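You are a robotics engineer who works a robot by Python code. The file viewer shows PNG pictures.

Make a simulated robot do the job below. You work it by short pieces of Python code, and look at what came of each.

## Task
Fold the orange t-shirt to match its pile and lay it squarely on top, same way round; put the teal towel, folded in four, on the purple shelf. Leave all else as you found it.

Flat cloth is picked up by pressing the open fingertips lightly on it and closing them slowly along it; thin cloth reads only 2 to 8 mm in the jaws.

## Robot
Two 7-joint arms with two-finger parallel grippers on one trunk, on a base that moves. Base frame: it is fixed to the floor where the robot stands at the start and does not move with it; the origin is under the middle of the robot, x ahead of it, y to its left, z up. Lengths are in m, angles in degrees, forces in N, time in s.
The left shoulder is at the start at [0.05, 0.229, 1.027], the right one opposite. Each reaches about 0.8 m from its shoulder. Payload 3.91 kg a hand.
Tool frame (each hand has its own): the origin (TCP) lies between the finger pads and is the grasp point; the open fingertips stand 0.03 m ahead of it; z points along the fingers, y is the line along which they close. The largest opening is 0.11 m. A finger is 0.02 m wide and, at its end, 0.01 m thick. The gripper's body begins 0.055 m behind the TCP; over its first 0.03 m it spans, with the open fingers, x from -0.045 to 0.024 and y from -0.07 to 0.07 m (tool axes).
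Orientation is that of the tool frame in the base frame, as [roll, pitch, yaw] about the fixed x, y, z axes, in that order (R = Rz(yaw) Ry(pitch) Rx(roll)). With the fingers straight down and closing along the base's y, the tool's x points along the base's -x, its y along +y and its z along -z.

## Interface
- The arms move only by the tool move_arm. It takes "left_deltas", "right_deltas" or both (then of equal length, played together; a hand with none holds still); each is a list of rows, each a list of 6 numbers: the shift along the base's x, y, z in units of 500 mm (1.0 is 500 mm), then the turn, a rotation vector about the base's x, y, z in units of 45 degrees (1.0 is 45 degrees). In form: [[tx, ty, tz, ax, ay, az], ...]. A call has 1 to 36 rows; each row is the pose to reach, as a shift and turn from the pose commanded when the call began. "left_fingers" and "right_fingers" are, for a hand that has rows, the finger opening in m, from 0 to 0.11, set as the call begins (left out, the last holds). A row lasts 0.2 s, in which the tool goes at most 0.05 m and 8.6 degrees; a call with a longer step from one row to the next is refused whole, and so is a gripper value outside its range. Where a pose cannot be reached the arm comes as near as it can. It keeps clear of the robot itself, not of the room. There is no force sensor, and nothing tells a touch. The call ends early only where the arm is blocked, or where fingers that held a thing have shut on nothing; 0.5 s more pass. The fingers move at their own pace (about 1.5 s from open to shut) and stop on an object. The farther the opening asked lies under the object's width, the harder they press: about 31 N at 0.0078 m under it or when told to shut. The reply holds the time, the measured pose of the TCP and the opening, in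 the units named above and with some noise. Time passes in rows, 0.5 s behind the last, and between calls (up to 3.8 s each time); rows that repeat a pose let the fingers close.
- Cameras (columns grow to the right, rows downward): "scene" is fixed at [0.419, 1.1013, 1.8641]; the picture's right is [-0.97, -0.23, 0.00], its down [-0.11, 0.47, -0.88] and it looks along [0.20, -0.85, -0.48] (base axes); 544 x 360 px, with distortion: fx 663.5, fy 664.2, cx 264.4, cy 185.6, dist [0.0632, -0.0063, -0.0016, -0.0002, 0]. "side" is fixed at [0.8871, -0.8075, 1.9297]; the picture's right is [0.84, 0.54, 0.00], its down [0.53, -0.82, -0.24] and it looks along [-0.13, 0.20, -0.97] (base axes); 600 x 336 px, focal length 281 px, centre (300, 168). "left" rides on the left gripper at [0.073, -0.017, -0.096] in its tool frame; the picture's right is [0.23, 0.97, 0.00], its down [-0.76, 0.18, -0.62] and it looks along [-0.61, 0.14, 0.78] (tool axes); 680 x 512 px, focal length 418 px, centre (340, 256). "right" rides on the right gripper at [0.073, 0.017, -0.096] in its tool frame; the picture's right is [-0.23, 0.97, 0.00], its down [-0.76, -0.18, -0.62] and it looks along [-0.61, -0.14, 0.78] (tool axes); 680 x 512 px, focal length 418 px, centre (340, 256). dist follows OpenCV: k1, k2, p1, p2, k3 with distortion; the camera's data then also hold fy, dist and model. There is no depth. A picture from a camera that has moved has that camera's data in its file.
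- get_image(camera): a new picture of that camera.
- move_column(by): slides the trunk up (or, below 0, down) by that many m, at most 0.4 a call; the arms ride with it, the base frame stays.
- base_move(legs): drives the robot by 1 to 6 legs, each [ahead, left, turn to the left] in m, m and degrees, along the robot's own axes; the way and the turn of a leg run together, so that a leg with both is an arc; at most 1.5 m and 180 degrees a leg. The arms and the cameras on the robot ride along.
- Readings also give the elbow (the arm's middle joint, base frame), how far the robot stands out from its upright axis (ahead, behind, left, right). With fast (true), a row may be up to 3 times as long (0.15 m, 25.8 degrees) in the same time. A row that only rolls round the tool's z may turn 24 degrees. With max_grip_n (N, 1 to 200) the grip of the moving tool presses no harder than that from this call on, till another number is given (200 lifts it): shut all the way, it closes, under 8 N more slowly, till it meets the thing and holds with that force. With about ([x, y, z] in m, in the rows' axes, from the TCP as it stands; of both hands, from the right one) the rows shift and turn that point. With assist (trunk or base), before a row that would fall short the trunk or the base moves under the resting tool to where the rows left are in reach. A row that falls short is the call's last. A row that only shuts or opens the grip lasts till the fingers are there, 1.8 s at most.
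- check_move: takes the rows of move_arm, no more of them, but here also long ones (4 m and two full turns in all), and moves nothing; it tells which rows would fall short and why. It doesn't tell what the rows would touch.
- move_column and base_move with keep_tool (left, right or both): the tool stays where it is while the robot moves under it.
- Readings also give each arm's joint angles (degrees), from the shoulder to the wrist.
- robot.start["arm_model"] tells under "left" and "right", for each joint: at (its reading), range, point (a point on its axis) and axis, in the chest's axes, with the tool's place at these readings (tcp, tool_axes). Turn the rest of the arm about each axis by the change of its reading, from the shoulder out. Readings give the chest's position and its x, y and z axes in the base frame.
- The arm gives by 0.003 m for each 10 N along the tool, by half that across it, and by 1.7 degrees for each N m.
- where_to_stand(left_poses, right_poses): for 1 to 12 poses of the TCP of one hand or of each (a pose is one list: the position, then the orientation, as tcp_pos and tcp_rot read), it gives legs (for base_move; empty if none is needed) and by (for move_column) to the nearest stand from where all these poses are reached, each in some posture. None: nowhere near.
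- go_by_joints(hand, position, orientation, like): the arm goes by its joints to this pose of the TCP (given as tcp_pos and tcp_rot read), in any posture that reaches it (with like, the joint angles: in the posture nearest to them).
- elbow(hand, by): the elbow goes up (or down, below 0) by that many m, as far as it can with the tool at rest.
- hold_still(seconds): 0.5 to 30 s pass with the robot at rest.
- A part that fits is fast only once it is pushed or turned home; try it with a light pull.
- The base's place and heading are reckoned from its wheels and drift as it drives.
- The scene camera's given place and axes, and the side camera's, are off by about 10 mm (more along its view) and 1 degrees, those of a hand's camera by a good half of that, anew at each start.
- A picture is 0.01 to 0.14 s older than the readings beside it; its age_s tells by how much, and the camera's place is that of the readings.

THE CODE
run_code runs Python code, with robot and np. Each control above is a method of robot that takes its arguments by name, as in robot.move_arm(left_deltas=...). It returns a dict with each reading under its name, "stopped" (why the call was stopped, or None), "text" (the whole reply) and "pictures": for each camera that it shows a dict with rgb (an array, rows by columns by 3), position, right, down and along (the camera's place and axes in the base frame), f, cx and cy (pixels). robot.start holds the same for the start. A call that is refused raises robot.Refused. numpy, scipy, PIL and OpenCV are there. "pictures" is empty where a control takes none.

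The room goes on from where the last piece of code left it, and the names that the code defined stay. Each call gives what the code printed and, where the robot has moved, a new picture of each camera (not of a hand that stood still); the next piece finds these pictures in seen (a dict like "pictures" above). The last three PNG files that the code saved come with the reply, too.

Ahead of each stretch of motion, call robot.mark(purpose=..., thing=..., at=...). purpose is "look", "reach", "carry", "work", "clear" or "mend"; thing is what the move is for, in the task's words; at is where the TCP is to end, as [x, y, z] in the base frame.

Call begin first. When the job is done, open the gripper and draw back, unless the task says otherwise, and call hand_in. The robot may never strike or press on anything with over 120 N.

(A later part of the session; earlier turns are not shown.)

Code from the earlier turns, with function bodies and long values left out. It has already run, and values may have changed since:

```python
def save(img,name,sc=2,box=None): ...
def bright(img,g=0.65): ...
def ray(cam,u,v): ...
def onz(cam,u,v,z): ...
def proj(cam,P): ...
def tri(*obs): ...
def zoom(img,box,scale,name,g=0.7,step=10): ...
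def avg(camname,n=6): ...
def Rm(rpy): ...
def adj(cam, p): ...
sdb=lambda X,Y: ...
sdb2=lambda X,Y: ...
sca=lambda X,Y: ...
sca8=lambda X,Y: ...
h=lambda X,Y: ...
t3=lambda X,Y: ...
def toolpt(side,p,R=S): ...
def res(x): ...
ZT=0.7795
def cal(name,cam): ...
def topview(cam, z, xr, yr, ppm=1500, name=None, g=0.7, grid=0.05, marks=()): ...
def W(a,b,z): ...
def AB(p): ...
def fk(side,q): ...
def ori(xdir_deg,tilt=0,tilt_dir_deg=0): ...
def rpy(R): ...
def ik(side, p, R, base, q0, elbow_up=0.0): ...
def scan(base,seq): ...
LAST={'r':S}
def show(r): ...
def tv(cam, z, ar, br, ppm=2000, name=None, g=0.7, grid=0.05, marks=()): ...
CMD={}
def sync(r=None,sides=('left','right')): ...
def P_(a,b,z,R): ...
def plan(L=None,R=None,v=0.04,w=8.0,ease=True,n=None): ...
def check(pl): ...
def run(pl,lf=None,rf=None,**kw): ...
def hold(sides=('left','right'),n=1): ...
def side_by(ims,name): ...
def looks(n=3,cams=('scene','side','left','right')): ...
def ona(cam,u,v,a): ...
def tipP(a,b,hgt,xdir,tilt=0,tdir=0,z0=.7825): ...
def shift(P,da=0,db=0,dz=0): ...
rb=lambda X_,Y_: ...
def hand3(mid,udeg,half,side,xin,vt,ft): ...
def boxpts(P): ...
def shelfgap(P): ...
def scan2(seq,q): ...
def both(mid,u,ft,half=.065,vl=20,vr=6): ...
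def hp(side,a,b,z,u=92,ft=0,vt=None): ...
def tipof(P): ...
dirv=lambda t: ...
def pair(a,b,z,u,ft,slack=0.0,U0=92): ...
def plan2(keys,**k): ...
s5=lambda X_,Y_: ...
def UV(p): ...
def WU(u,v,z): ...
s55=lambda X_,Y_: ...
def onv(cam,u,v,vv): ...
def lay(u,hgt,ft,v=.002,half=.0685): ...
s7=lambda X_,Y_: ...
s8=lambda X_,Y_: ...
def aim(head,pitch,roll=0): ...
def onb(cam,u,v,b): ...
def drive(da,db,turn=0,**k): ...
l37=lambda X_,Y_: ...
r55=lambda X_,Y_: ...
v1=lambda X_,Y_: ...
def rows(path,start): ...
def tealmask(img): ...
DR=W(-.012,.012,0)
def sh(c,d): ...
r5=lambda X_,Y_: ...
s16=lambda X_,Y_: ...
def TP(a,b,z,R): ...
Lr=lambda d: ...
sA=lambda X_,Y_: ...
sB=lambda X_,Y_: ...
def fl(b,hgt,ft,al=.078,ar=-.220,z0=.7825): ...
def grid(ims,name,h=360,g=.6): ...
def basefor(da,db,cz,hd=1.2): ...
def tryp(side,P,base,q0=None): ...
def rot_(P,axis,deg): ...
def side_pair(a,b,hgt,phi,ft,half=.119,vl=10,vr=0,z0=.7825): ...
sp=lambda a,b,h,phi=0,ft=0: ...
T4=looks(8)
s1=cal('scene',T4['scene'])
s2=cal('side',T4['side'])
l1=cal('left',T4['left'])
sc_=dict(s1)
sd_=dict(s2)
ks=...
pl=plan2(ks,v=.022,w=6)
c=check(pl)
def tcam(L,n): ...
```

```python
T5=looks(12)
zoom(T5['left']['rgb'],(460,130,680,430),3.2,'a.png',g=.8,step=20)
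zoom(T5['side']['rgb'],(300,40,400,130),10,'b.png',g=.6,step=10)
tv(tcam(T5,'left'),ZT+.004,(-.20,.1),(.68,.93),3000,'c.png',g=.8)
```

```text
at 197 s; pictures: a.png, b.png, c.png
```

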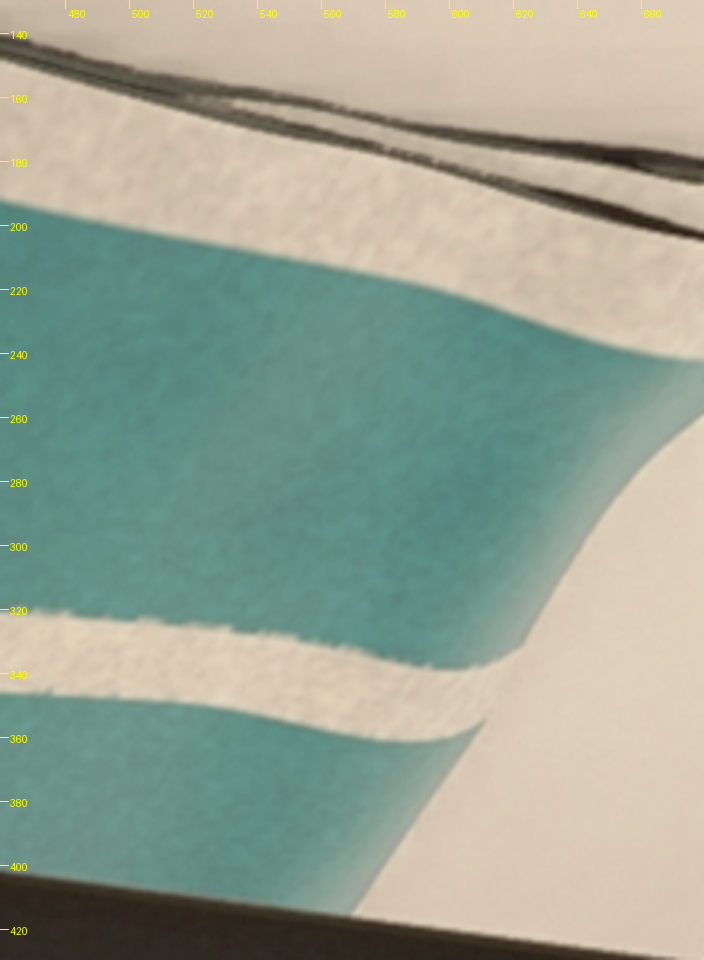

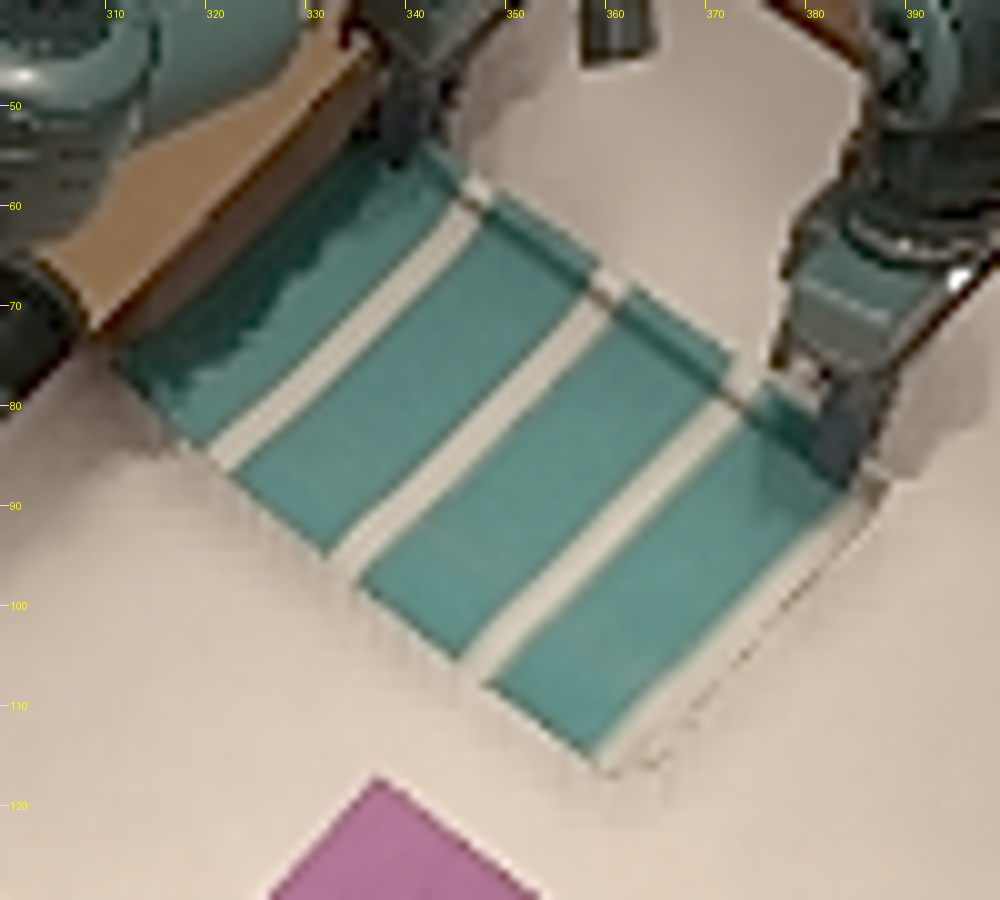

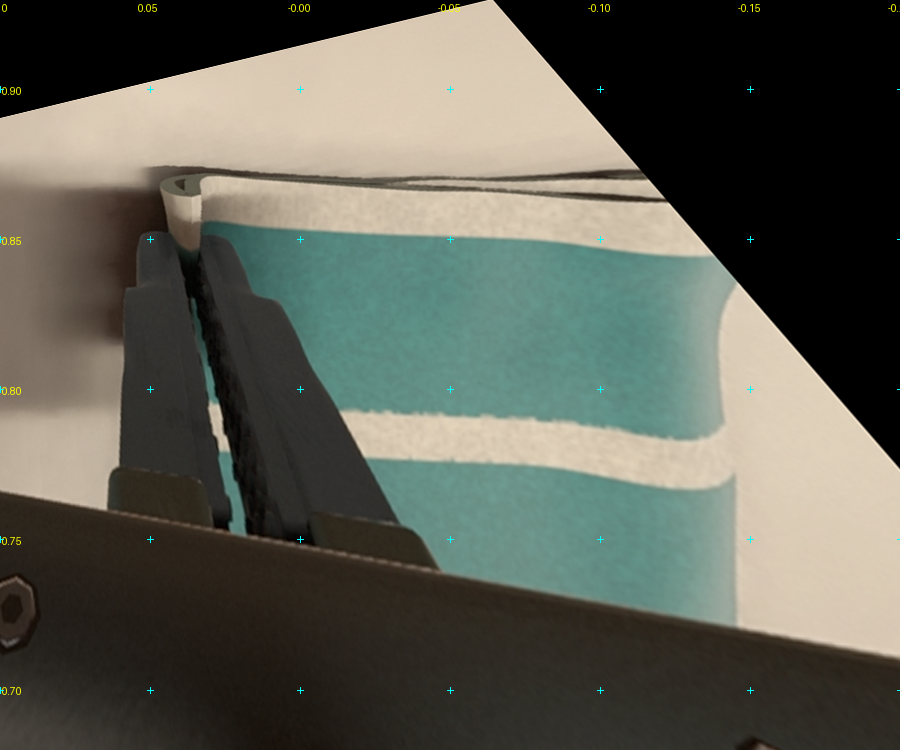

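```python
ks=[sp(.092,.728,.012,0,0)]
pl=plan2(ks,v=.016,w=6); c=check(pl)
robot.mark(purpose='work',thing='teal towel',at=list(map(float,ks[-1][1][0])))
if 'every row' in c['text']:
    r=run(pl)
    T6=looks(6)
    tv(tcam(T6,'side'),ZT+.004,(-.25,.25),(.52,.95),1700,'a.png')
    tv(tcam(T6,'left'),ZT+.004,(-.15,.15),(.68,.93),3000,'b.png',g=.8)
    zoom(T6['scene']['rgb'],(170,220,370,360),5,'c.png',g=.55,step=20)
```

```text
5 rows: every row is in reach
t 198.3 stopped None base [0.2273, -0.1907, 1.2] chest [0.2265, -0.1923, 1.1568]
  left ab [0.092  0.8421 0.8244] rot [179.7, -10.0, -8.1] w 0.0046 q [84.0, 17.4, -110.9, 52.9, -85.3, 59.5, 27.8] el [0.2  0.55 1.12]
  right ab [0.091  0.6085 0.8245] rot [-180.0, 0.1, -8.3] w 0.0046 q [74.8, -22.1, -100.9, 55.1, -98.7, 77.9, 88.7] el [-0.2   0.58  1.08]
  err left [-0.4  0.1  0.4] mm 0.3 deg
  err right [ 0.1 -1.1  0. ] mm 0.2 deg
at 198 s; pictures: scene, right, left, side, a.png, b.png, c.png
```

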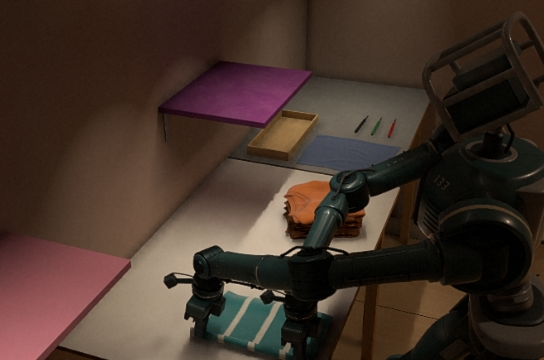

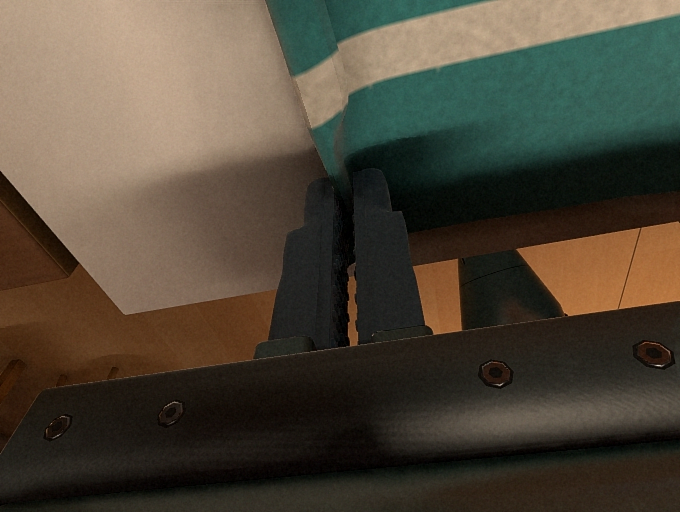

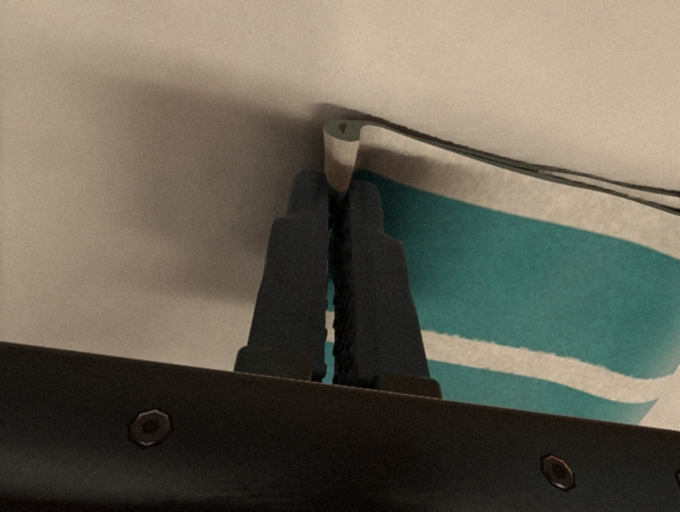

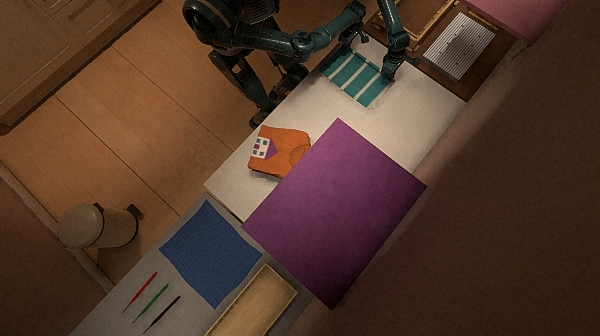

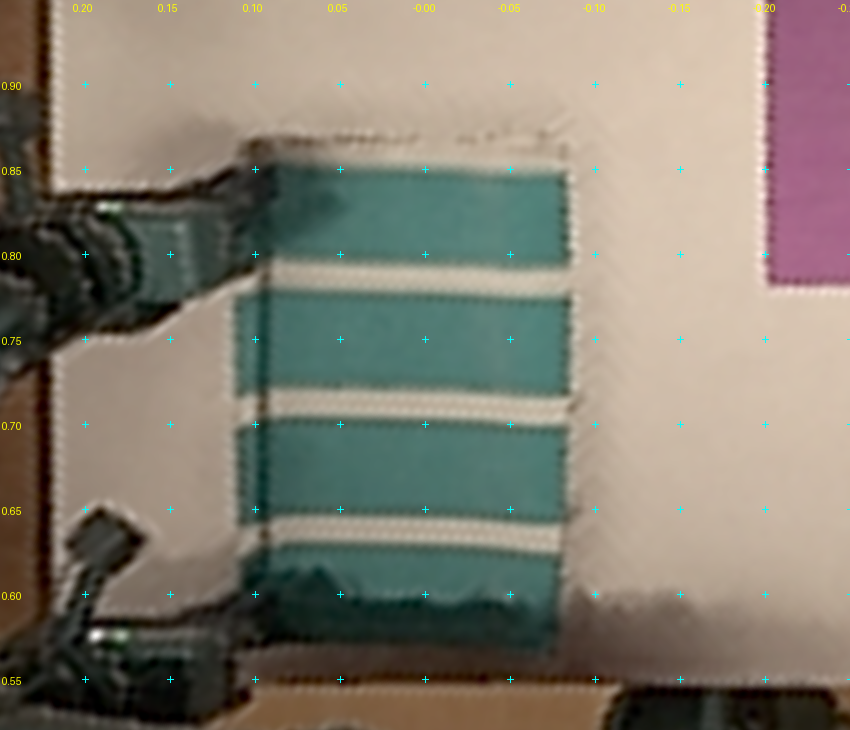

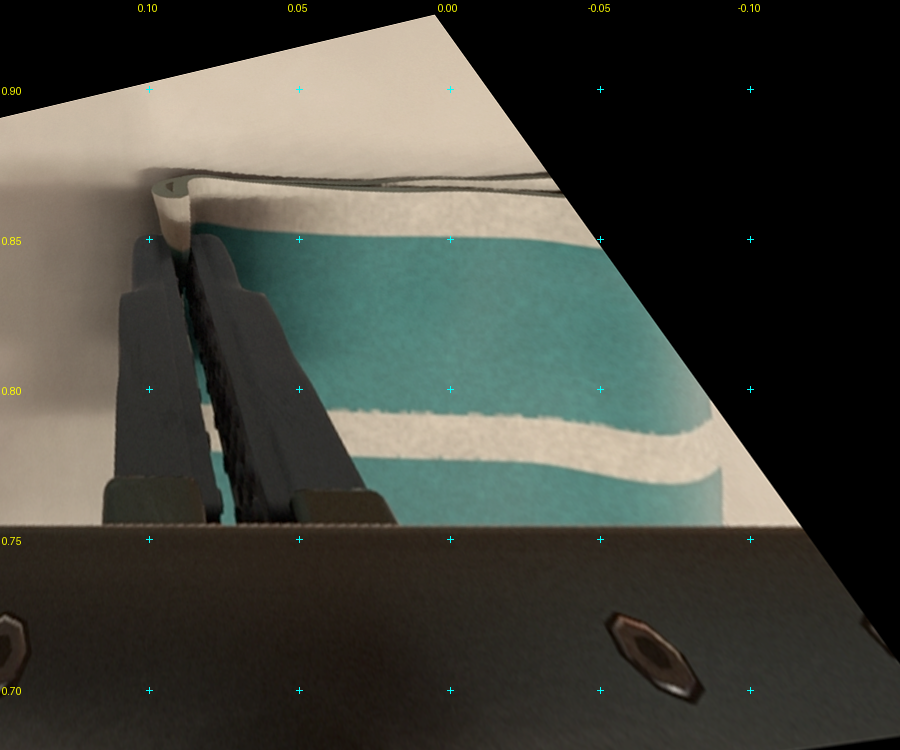

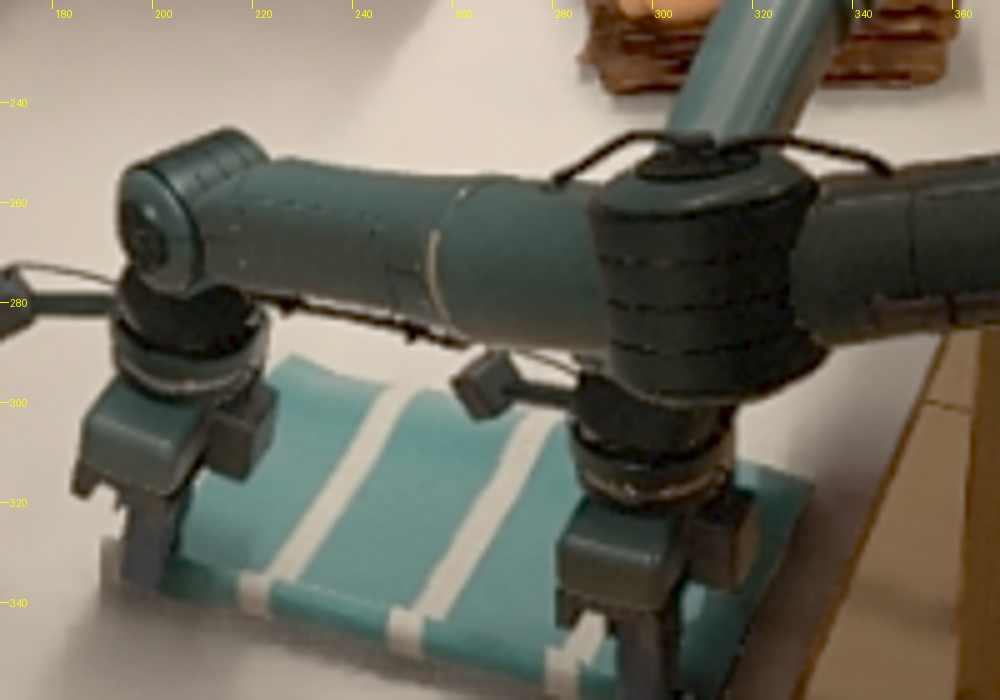

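```python
ks=[sp(.088,.728,.06,0,0),sp(.082,.73,.16,0,-2),sp(.085,.732,.222,0,-4)]
ks2=[sp(.055,.732,.203,0,-5),sp(.015,.732,.184,0,-6),sp(-.035,.731,.148,0,-6),sp(-.08,.729,.095,0,-6),sp(-.115,.727,.045,0,-6),sp(-.138,.726,.013,0,-6)]
c=check(plan2(ks+ks2,v=.03,w=6))
pl=plan2(ks,v=.033,w=6); c1_=check(pl)
robot.mark(purpose='mend',thing='teal towel',at=list(map(float,ks[-1][1][0])))
if 'every row' in c1_['text']:
    r=run(pl)
    T7=looks(6)
    zoom(T7['scene']['rgb'],(130,170,370,360),4,'a.png',g=.55,step=20)
    zoom(T7['left']['rgb'],(200,0,460,380),2.5,'b.png',g=.6,step=20)
    zoom(T7['side']['rgb'],(320,0,440,120),8,'c.png',g=.55,step=20)
```

```text
19 rows: every row is in reach
8 rows: every row is in reach
t 200.4 stopped None base [0.2273, -0.1907, 1.2] chest [0.2268, -0.1921, 1.1567]
  left ab [0.0836 0.8463 1.0334] rot [-176.3, -10.1, -8.8] w 0.0045 q [104.1, 18.3, -105.5, 58.5, -81.0, 80.9, 29.3] el [0.2  0.54 1.23]
  right ab [0.0817 0.6126 1.0334] rot [-175.9, 0.0, -8.5] w 0.0046 q [95.4, -15.4, -83.4, 68.2, -87.3, 92.7, 93.6] el [-0.23  0.61  1.19]
  err left [-0.2  0.7 -0.6] mm 0.4 deg
  err right [ 0.2 -1.2 -1. ] mm 0.4 deg
at 206 s; pictures: scene, right, left, side, a.png, b.png, c.png
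```

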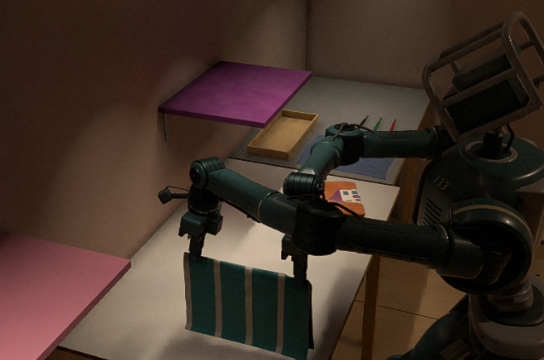

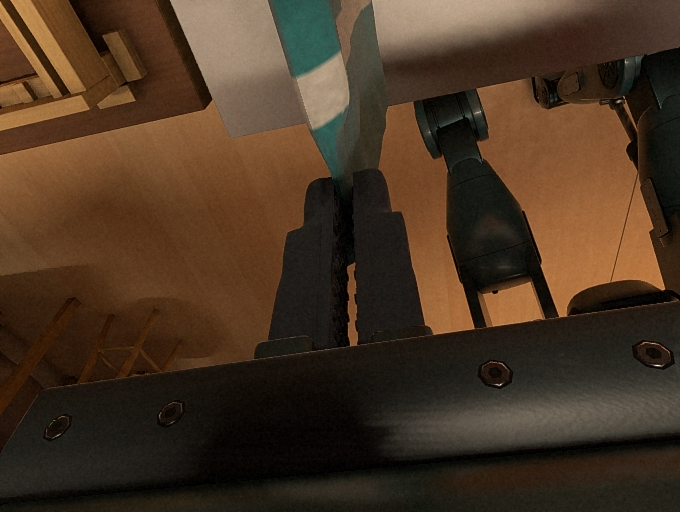

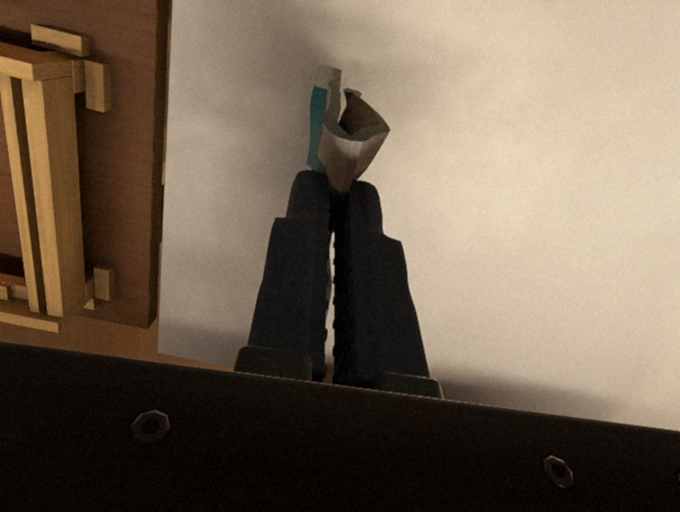

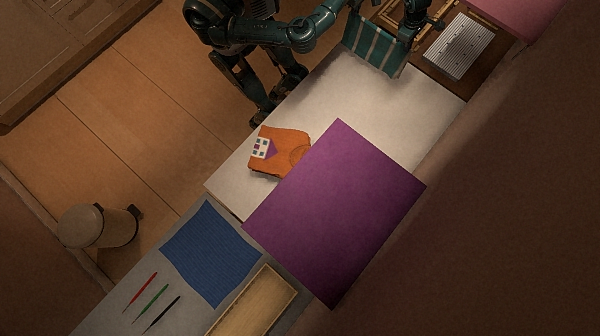

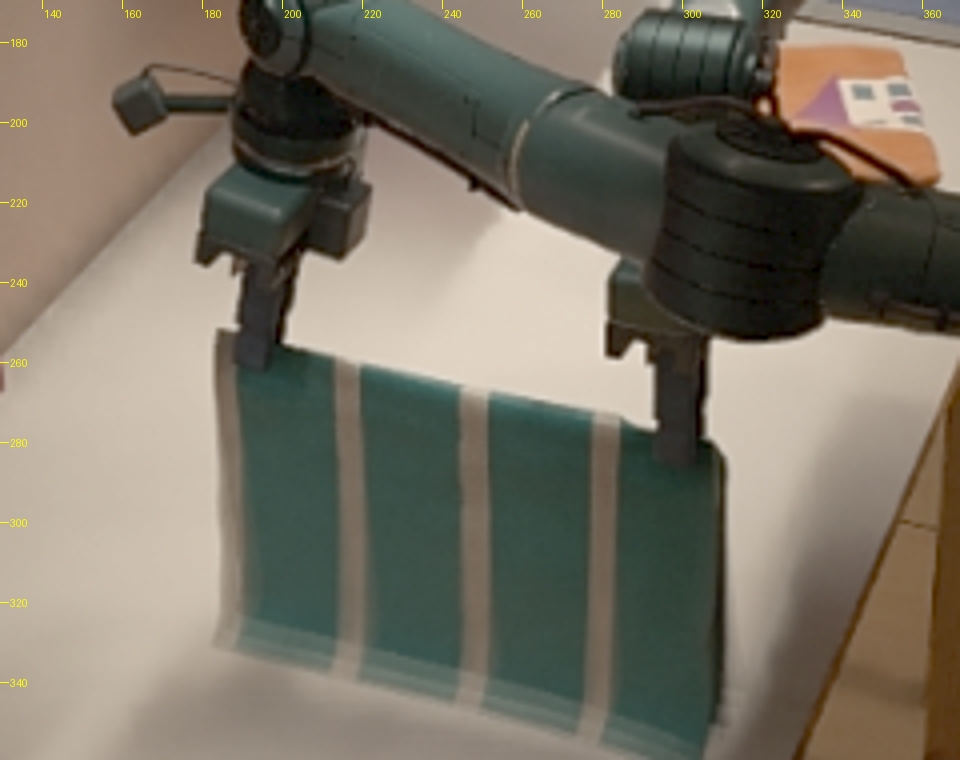

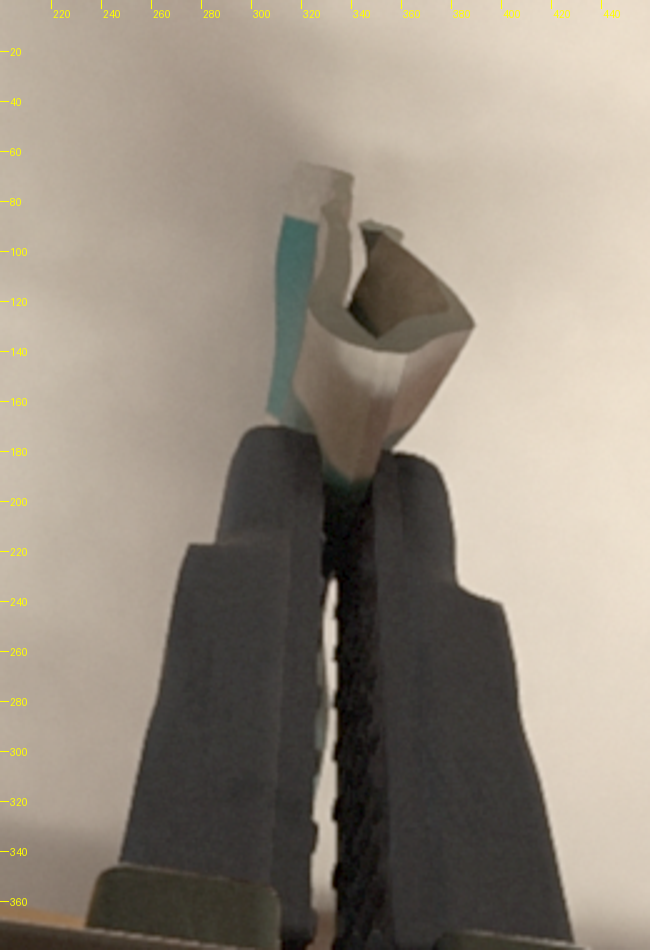

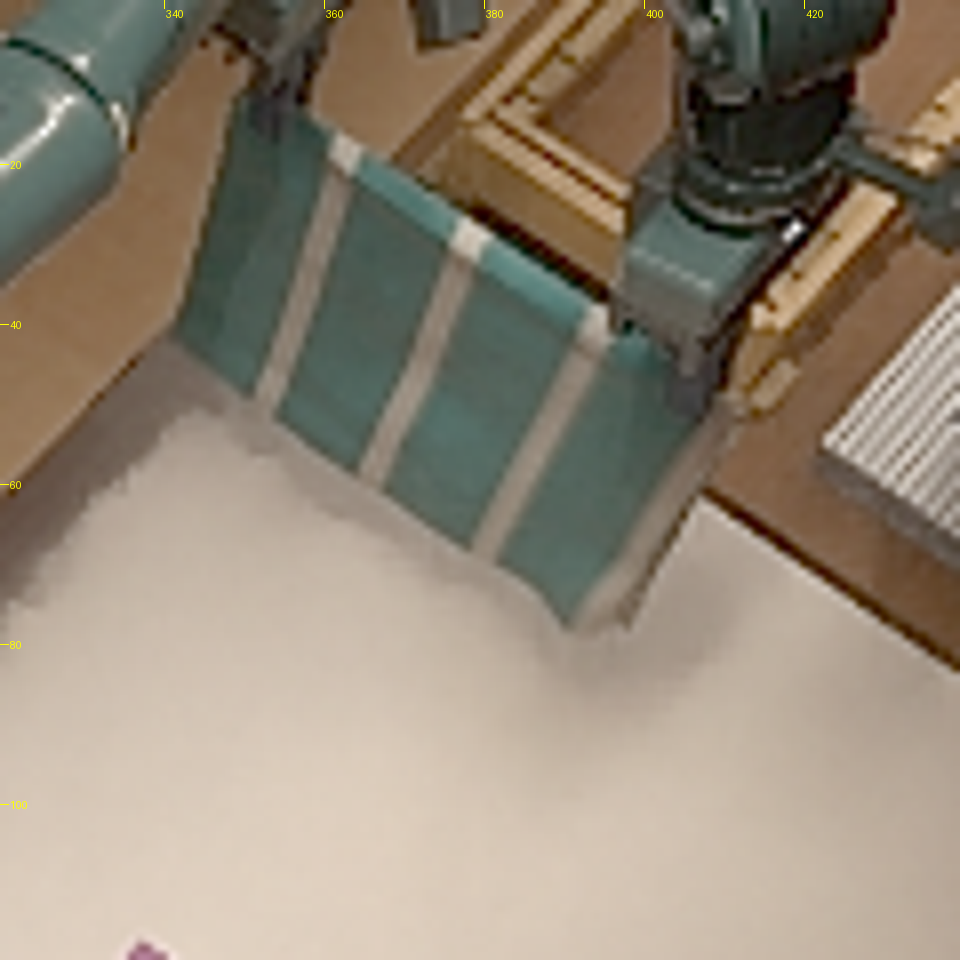

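```python
ks2=[sp(.078,.732,.201,0,-5),sp(.045,.732,.187,0,-6),sp(.005,.732,.172,0,-6),sp(-.04,.731,.140,0,-6),sp(-.083,.729,.09,0,-6),sp(-.116,.727,.042,0,-6),sp(-.138,.726,.013,0,-6)]
pl=plan2(ks2,v=.024,w=6); c=check(pl)
robot.mark(purpose='work',thing='teal towel',at=list(map(float,ks2[-1][1][0])))
if 'every row' in c['text']:
    r=run(pl)
    T8=looks(6)
    tv(tcam(T8,'side'),ZT+.004,(-.25,.25),(.52,.95),1700,'a.png')
    tv(tcam(T8,'left'),ZT+.004,(-.20,.12),(.68,.93),3000,'b.png',g=.8)
    zoom(T8['scene']['rgb'],(170,220,370,360),5,'c.png',g=.55,step=20)
```

```text
15 rows: every row is in reach
t 209.3 stopped None base [0.2273, -0.1907, 1.2] chest [0.2268, -0.1922, 1.1572]
  left ab [-0.1408  0.8406  0.8237] rot [-174.0, -10.2, -9.3] w 0.0045 q [75.5, -23.4, -101.7, 17.0, -99.4, 70.3, 35.0] el [-0.02  0.55  1.08]
  right ab [-0.1423  0.6067  0.8243] rot [-173.5, 0.4, -8.1] w 0.0046 q [73.3, 27.6, -99.7, 112.2, -110.9, 73.5, 96.9] el [-0.46  0.63  1.07]
  err left [ 0.   0.3 -1.2] mm 0.3 deg
  err right [ 0.4 -1.3 -1. ] mm 0.6 deg
at 209 s; pictures: scene, right, left, side, a.png, b.png, c.png
```

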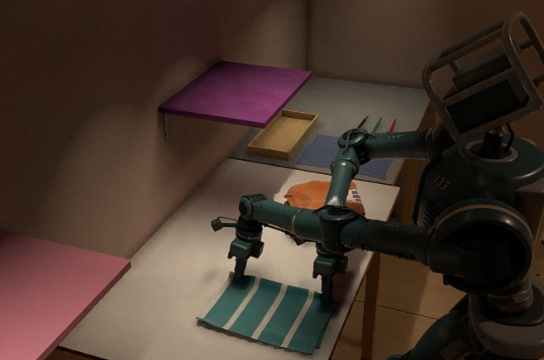

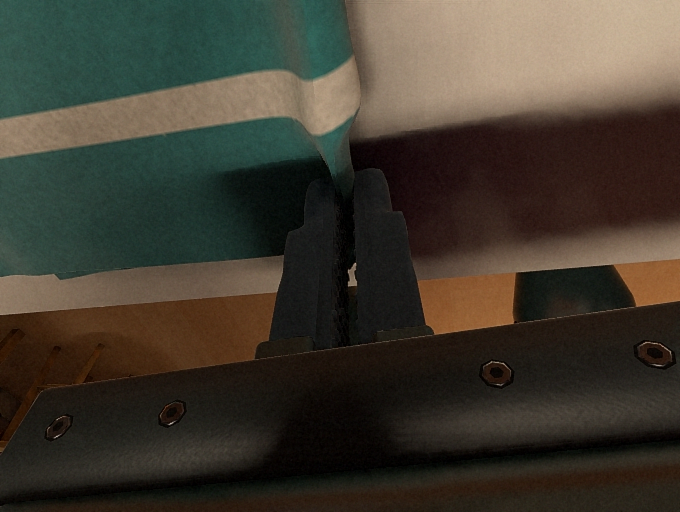

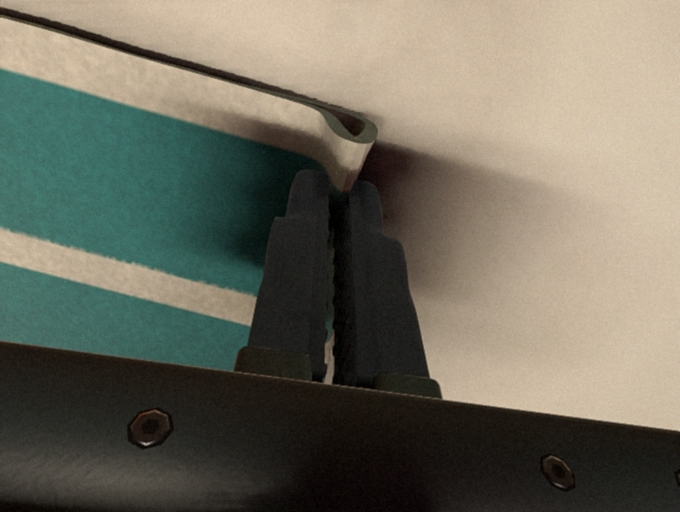

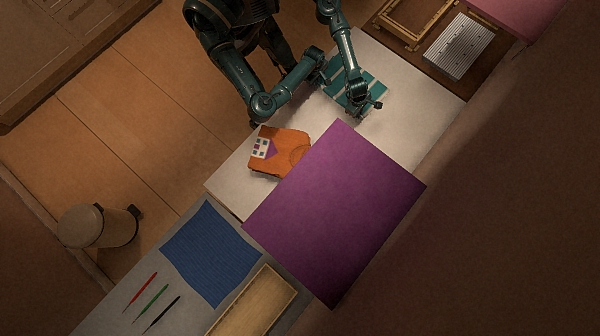

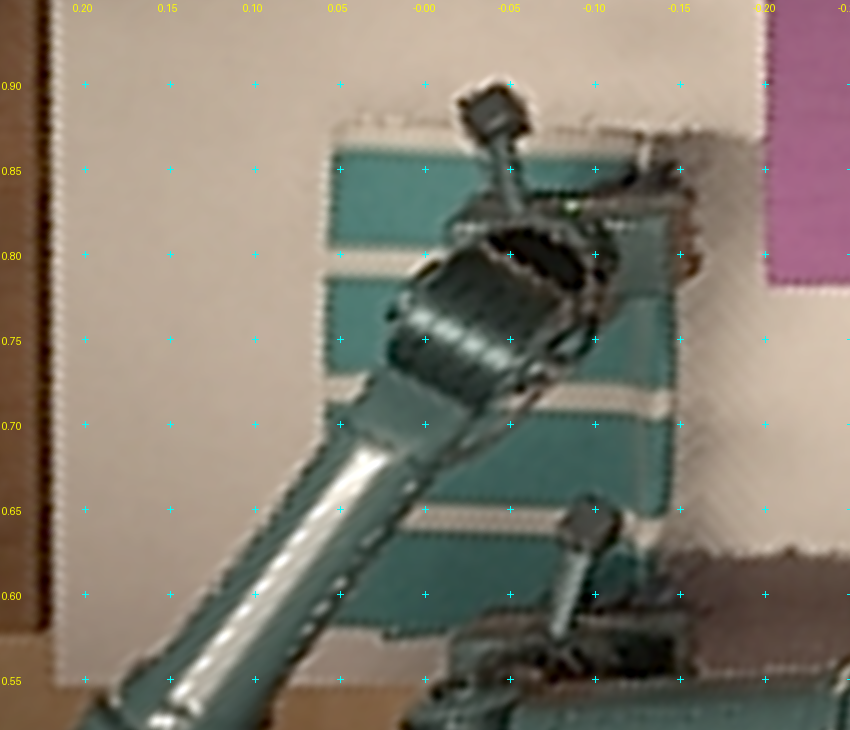

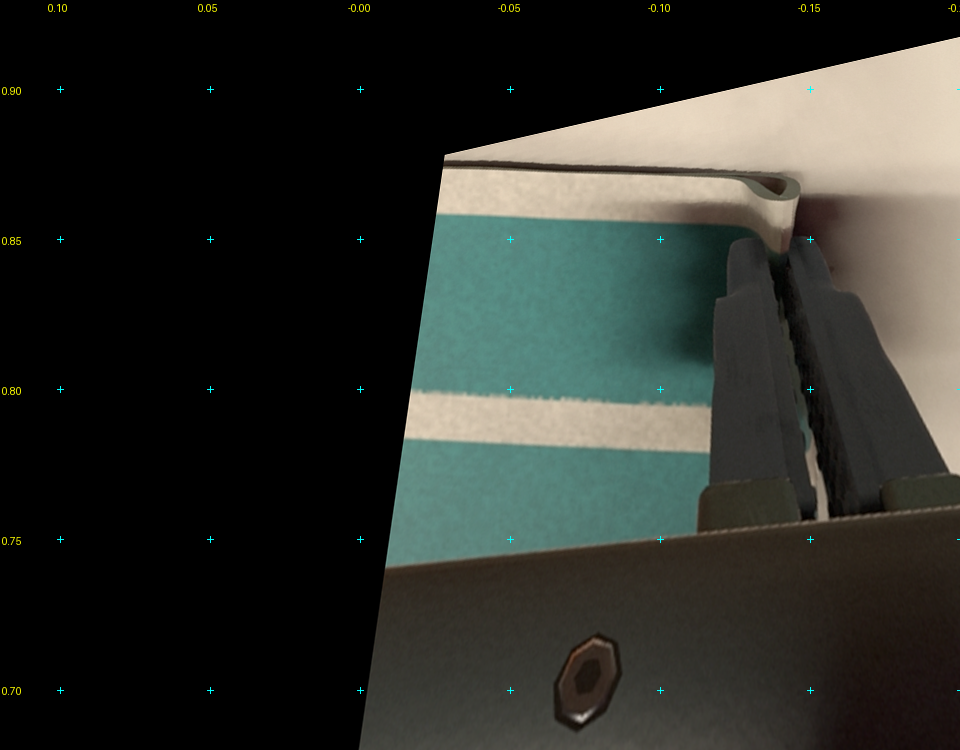

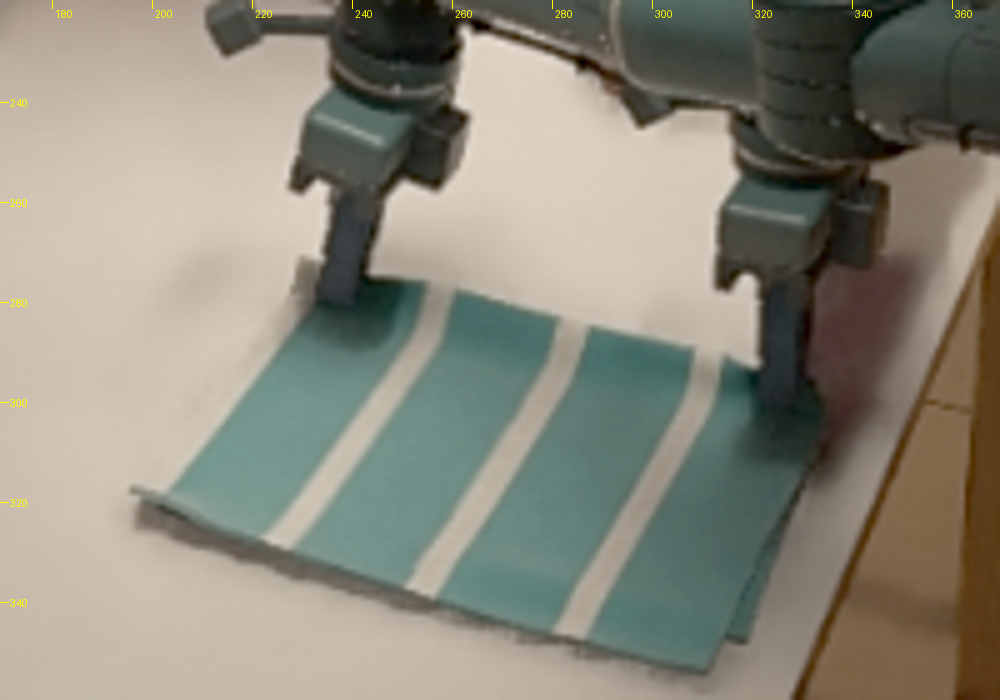

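```python
T8=looks(14)
zoom(T8['scene']['rgb'],(190,305,270,355),12,'a.png',g=.55,step=10)
zoom(T8['scene']['rgb'],(260,305,345,360),12,'b.png',g=.55,step=10)
tv(tcam(T8,'right'),ZT+.004,(-.20,.12),(.53,.72),3000,'c.png',g=.55)
s=tcam(T8,'scene')
print(AB(onz(s,319,348,ZT+.002)),AB(onz(s,311,353,ZT+.005)),AB(onz(s,198,324,ZT+.002)))
```

```text
[0.0228 0.5748 0.7815] [0.0478 0.5863 0.7845] [0.047  0.8732 0.7815]
at 209 s; pictures: a.png, b.png, c.png
```

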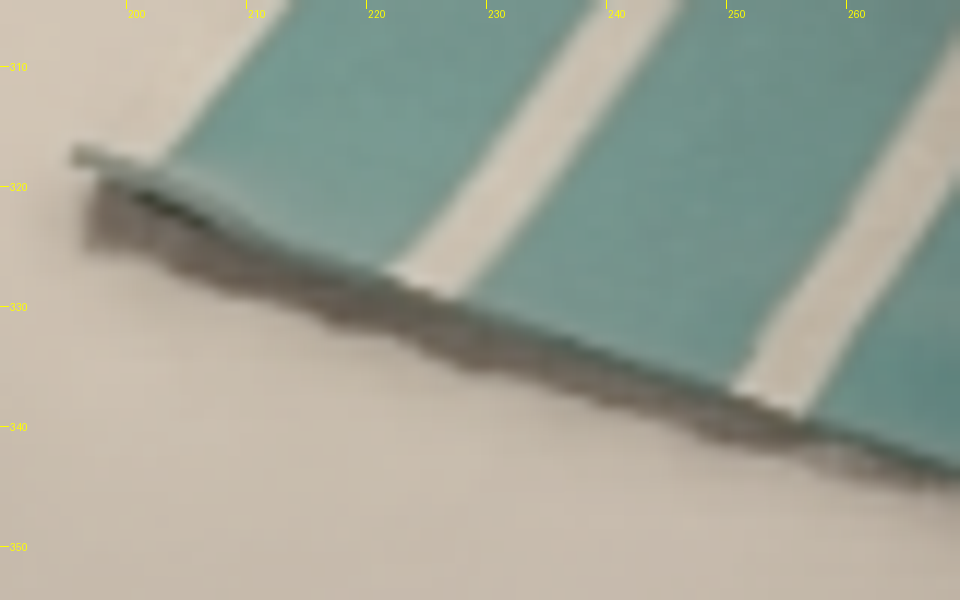

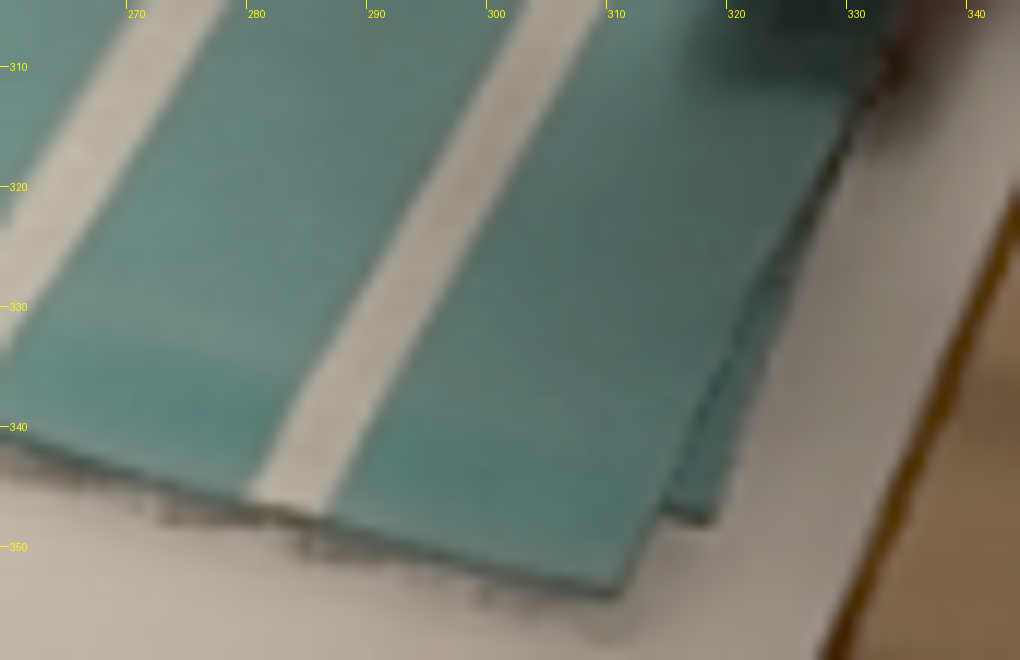

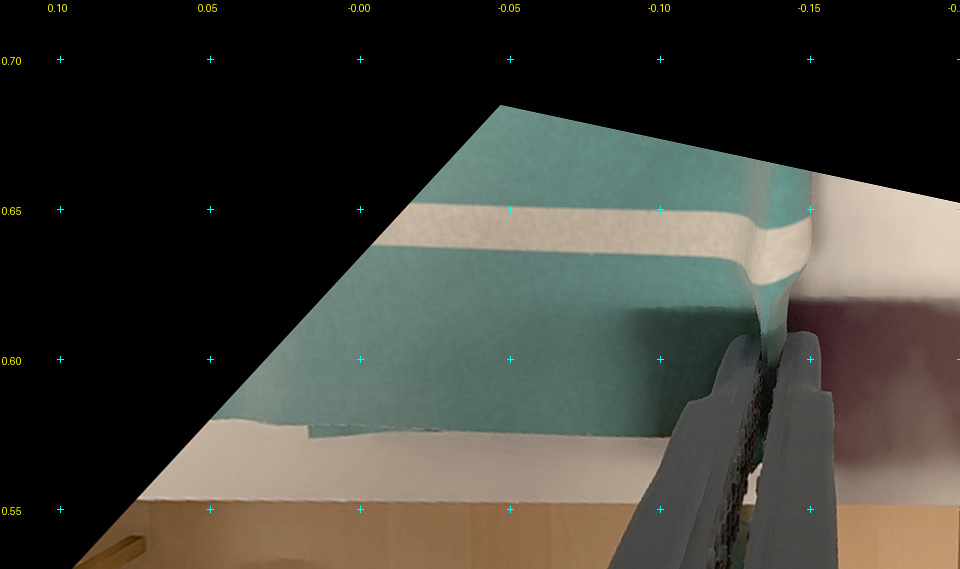

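```python
r=LAST['r']; QL=np.array(r['left_joint angles']); QR=np.array(r['right_joint angles'])
def pr2(a,b,z,ft,u=0,half=.0675,vl=18,vr=8):
    return hand3((a,b,z),u,half,'left',90,vl,ft),hand3((a,b,z),u,half,'right',90,vr,ft)
from scipy.spatial.distance import cdist as _cd
Pl,Pr=pr2(-.0625,.725,.786,0)
print('gap',_cd(boxpts(Pl),boxpts(Pr)).min(), Pl[1].round(2),Pr[1].round(2))
ql,qr=QL.copy(),QR.copy()
ql[6]+=90; qr[6]-=90
for (da,db,cz),args in [((0,0,1.157),(-.0625,.725,.786,0)),((0,0,1.157),(-.0625,.725,.95,0)),((0,0,1.28),(-.10,.76,1.15,20)),((0,0,1.28),(-.158,.85,1.34,50)),((-.41,.02,1.28),(-.575,1.0,1.33,55)),((-.41,.02,1.28),(-.575,1.09,1.29,55)),((-.41,.02,1.28),(-.575,1.02,1.24,50)),((-.41,.02,1.28),(-.575,.93,1.165,45)),((-.41,.02,1.28),(-.575,.93,1.165,35))]:
    b=basefor(da,db,cz); Pl,Pr=pr2(*args)
    ql,el,e1=tryp('left',Pl,b,ql); qr,er,e2=tryp('right',Pr,b,qr)
    print(args,'L %.0f'%el,ql.round().astype(int),e1.round(2),'R %.0f'%er,qr.round().astype(int),e2.round(2),'low',min(boxpts(Pl)[:,2].min(),boxpts(Pr)[:,2].min()).round(3))
```

```text
gap 0.0449713986524734 [[ 0.13  0.99 -0.04]
 [ 0.94 -0.14 -0.31]
 [-0.31  0.   -0.95]] [[ 0.14  0.99  0.02]
 [ 0.98 -0.14  0.14]
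 [ 0.14  0.   -0.99]]
(-0.0625, 0.725, 0.786, 0) L 0 [ 69  31 -88  81 -92  67 129] [0.26 0.5  1.06] R 0 [  74   24  -96   88 -102   69  -15] [-0.44  0.63  1.08] low 0.859
(-0.0625, 0.725, 0.95, 0) L 0 [ 95  34 -97  90 -73  73 134] [0.27 0.5  1.18] R 0 [ 98  26 -98  95 -82  77 -13] [-0.45  0.64  1.19] low 1.023
(-0.1, 0.76, 1.15, 20) L 0 [ 99  33 -90  98 -88  68 143] [0.27 0.5  1.32] R 0 [107  35 -97 107 -94  77  -9] [-0.49  0.62  1.36] low 1.195
(-0.158, 0.85, 1.34, 50) L 0 [ 107   20  -78   85 -106   66  142] [0.21 0.53 1.37] R 0 [ 120   41  -91  102 -108   78  -22] [-0.53  0.58  1.4 ] low 1.334
(-0.575, 1.0, 1.33, 55) L 0 [106   2 -84  44 -97  50 118] [-0.29  0.58  1.37] R 0 [ 111   33  -91   75 -114   64  -36] [-0.89  0.63  1.38] low 1.315
(-0.575, 1.09, 1.29, 55) L 41 [101 -15 -82   8 -84  42  91] [-0.38  0.59  1.34] R 0 [ 104   20  -91   44 -109   52  -53] [-0.82  0.66  1.35] low 1.275
(-0.575, 1.02, 1.24, 50) L 0 [ 98  -2 -85  36 -95  47 113] [-0.31  0.59  1.33] R 0 [ 102   32  -92   72 -116   59  -36] [-0.89  0.65  1.34] low 1.234
(-0.575, 0.93, 1.165, 45) L 0 [  86   14  -78   74 -119   57  137] [-0.23  0.58  1.26] R 0 [  98   42  -93   97 -123   66  -21] [-0.93  0.63  1.31] low 1.167
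(-0.575, 0.93, 1.165, 35) L 0 [  94   10  -85   64 -100   59  131] [-0.25  0.58  1.3 ] R 0 [ 100   39  -93   89 -109   69  -29] [-0.92  0.63  1.32] low 1.185
at 209 s; pictures: none, as the robot has not moved
```

```python
HL,HR=pr2(-.0625,.725,.885,0)
kl=[shift(CMD['left'],.002,-.002,.04), tipP(-.04,.81,.09,40,13,45), HL]
kr=[shift(CMD['right'],0,0,.04), tipP(-.14,.635,.085,40,6,90), HR]
pl=plan(kl,kr,v=.04,w=8)
print('min gap',min(_cd(boxpts(a),boxpts(b)).min() for a,b in zip(pl['left'],pl['right'])))
c=check(pl)
if 'every row' in c['text']:
    robot.mark(purpose='clear',thing='teal towel',at=list(map(float,kr[0][0])))
    r=run(hold(n=2),lf=.035,rf=.035)
    robot.mark(purpose='reach',thing='teal towel',at=list(map(float,pr2(-.0625,.725,.786,0)[1][0])))
    r=run(pl,lf=.05,rf=.05)
    T9=looks(6)
    tv(tcam(T9,'left'),ZT+.004,(-.22,.12),(.53,.92),2400,'a.png',g=.7)
    tv(tcam(T9,'right'),ZT+.004,(-.22,.12),(.53,.92),2400,'b.png',g=.7)
    tv(tcam(T9,'scene'),ZT+.004,(-.22,.12),(.53,.92),2400,'c.png',g=.6)
```

```text
min gap 0.02821134909453891
15 rows: every row is in reach
t 210.2 stopped None base [0.2273, -0.1907, 1.2] chest [0.2268, -0.1922, 1.1572]
  left ab [-0.1407  0.8405  0.8237] rot [-174.0, -10.2, -9.3] w 0.0345 q [75.5, -23.4, -101.7, 17.0, -99.4, 70.3, 35.0] el [-0.02  0.55  1.08]
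  right ab [-0.1413  0.6065  0.8247] rot [-174.0, 0.2, -8.1] w 0.0347 q [73.5, 27.0, -99.8, 112.0, -111.0, 74.0, 97.3] el [-0.46  0.63  1.07]
  err left [-0.1  0.4 -1.2] mm 0.3 deg
  err right [ 0.3 -0.3 -0.6] mm 0.2 deg
t 213.7 stopped None base [0.2273, -0.1907, 1.2] chest [0.2268, -0.1921, 1.1563]
  left ab [0.0145 0.7251 0.9122] rot [-179.9, 18.1, 82.1] w 0.0505 q [81.4, 34.1, -89.1, 88.6, -83.9, 73.3, 133.3] el [0.27 0.5  1.12]
  right ab [-0.1346  0.7264  0.9137] rot [-179.7, -7.9, 81.7] w 0.0496 q [85.6, 25.8, -94.0, 93.0, -92.1, 76.7, -13.6] el [-0.45  0.64  1.13]
  err left [ 0.1  0.3 -1.3] mm 0.2 deg
  err right [ 1.3 -0.6 -1. ] mm 0.3 deg
at 214 s; pictures: scene, right, left, side, a.png, b.png, c.png
```

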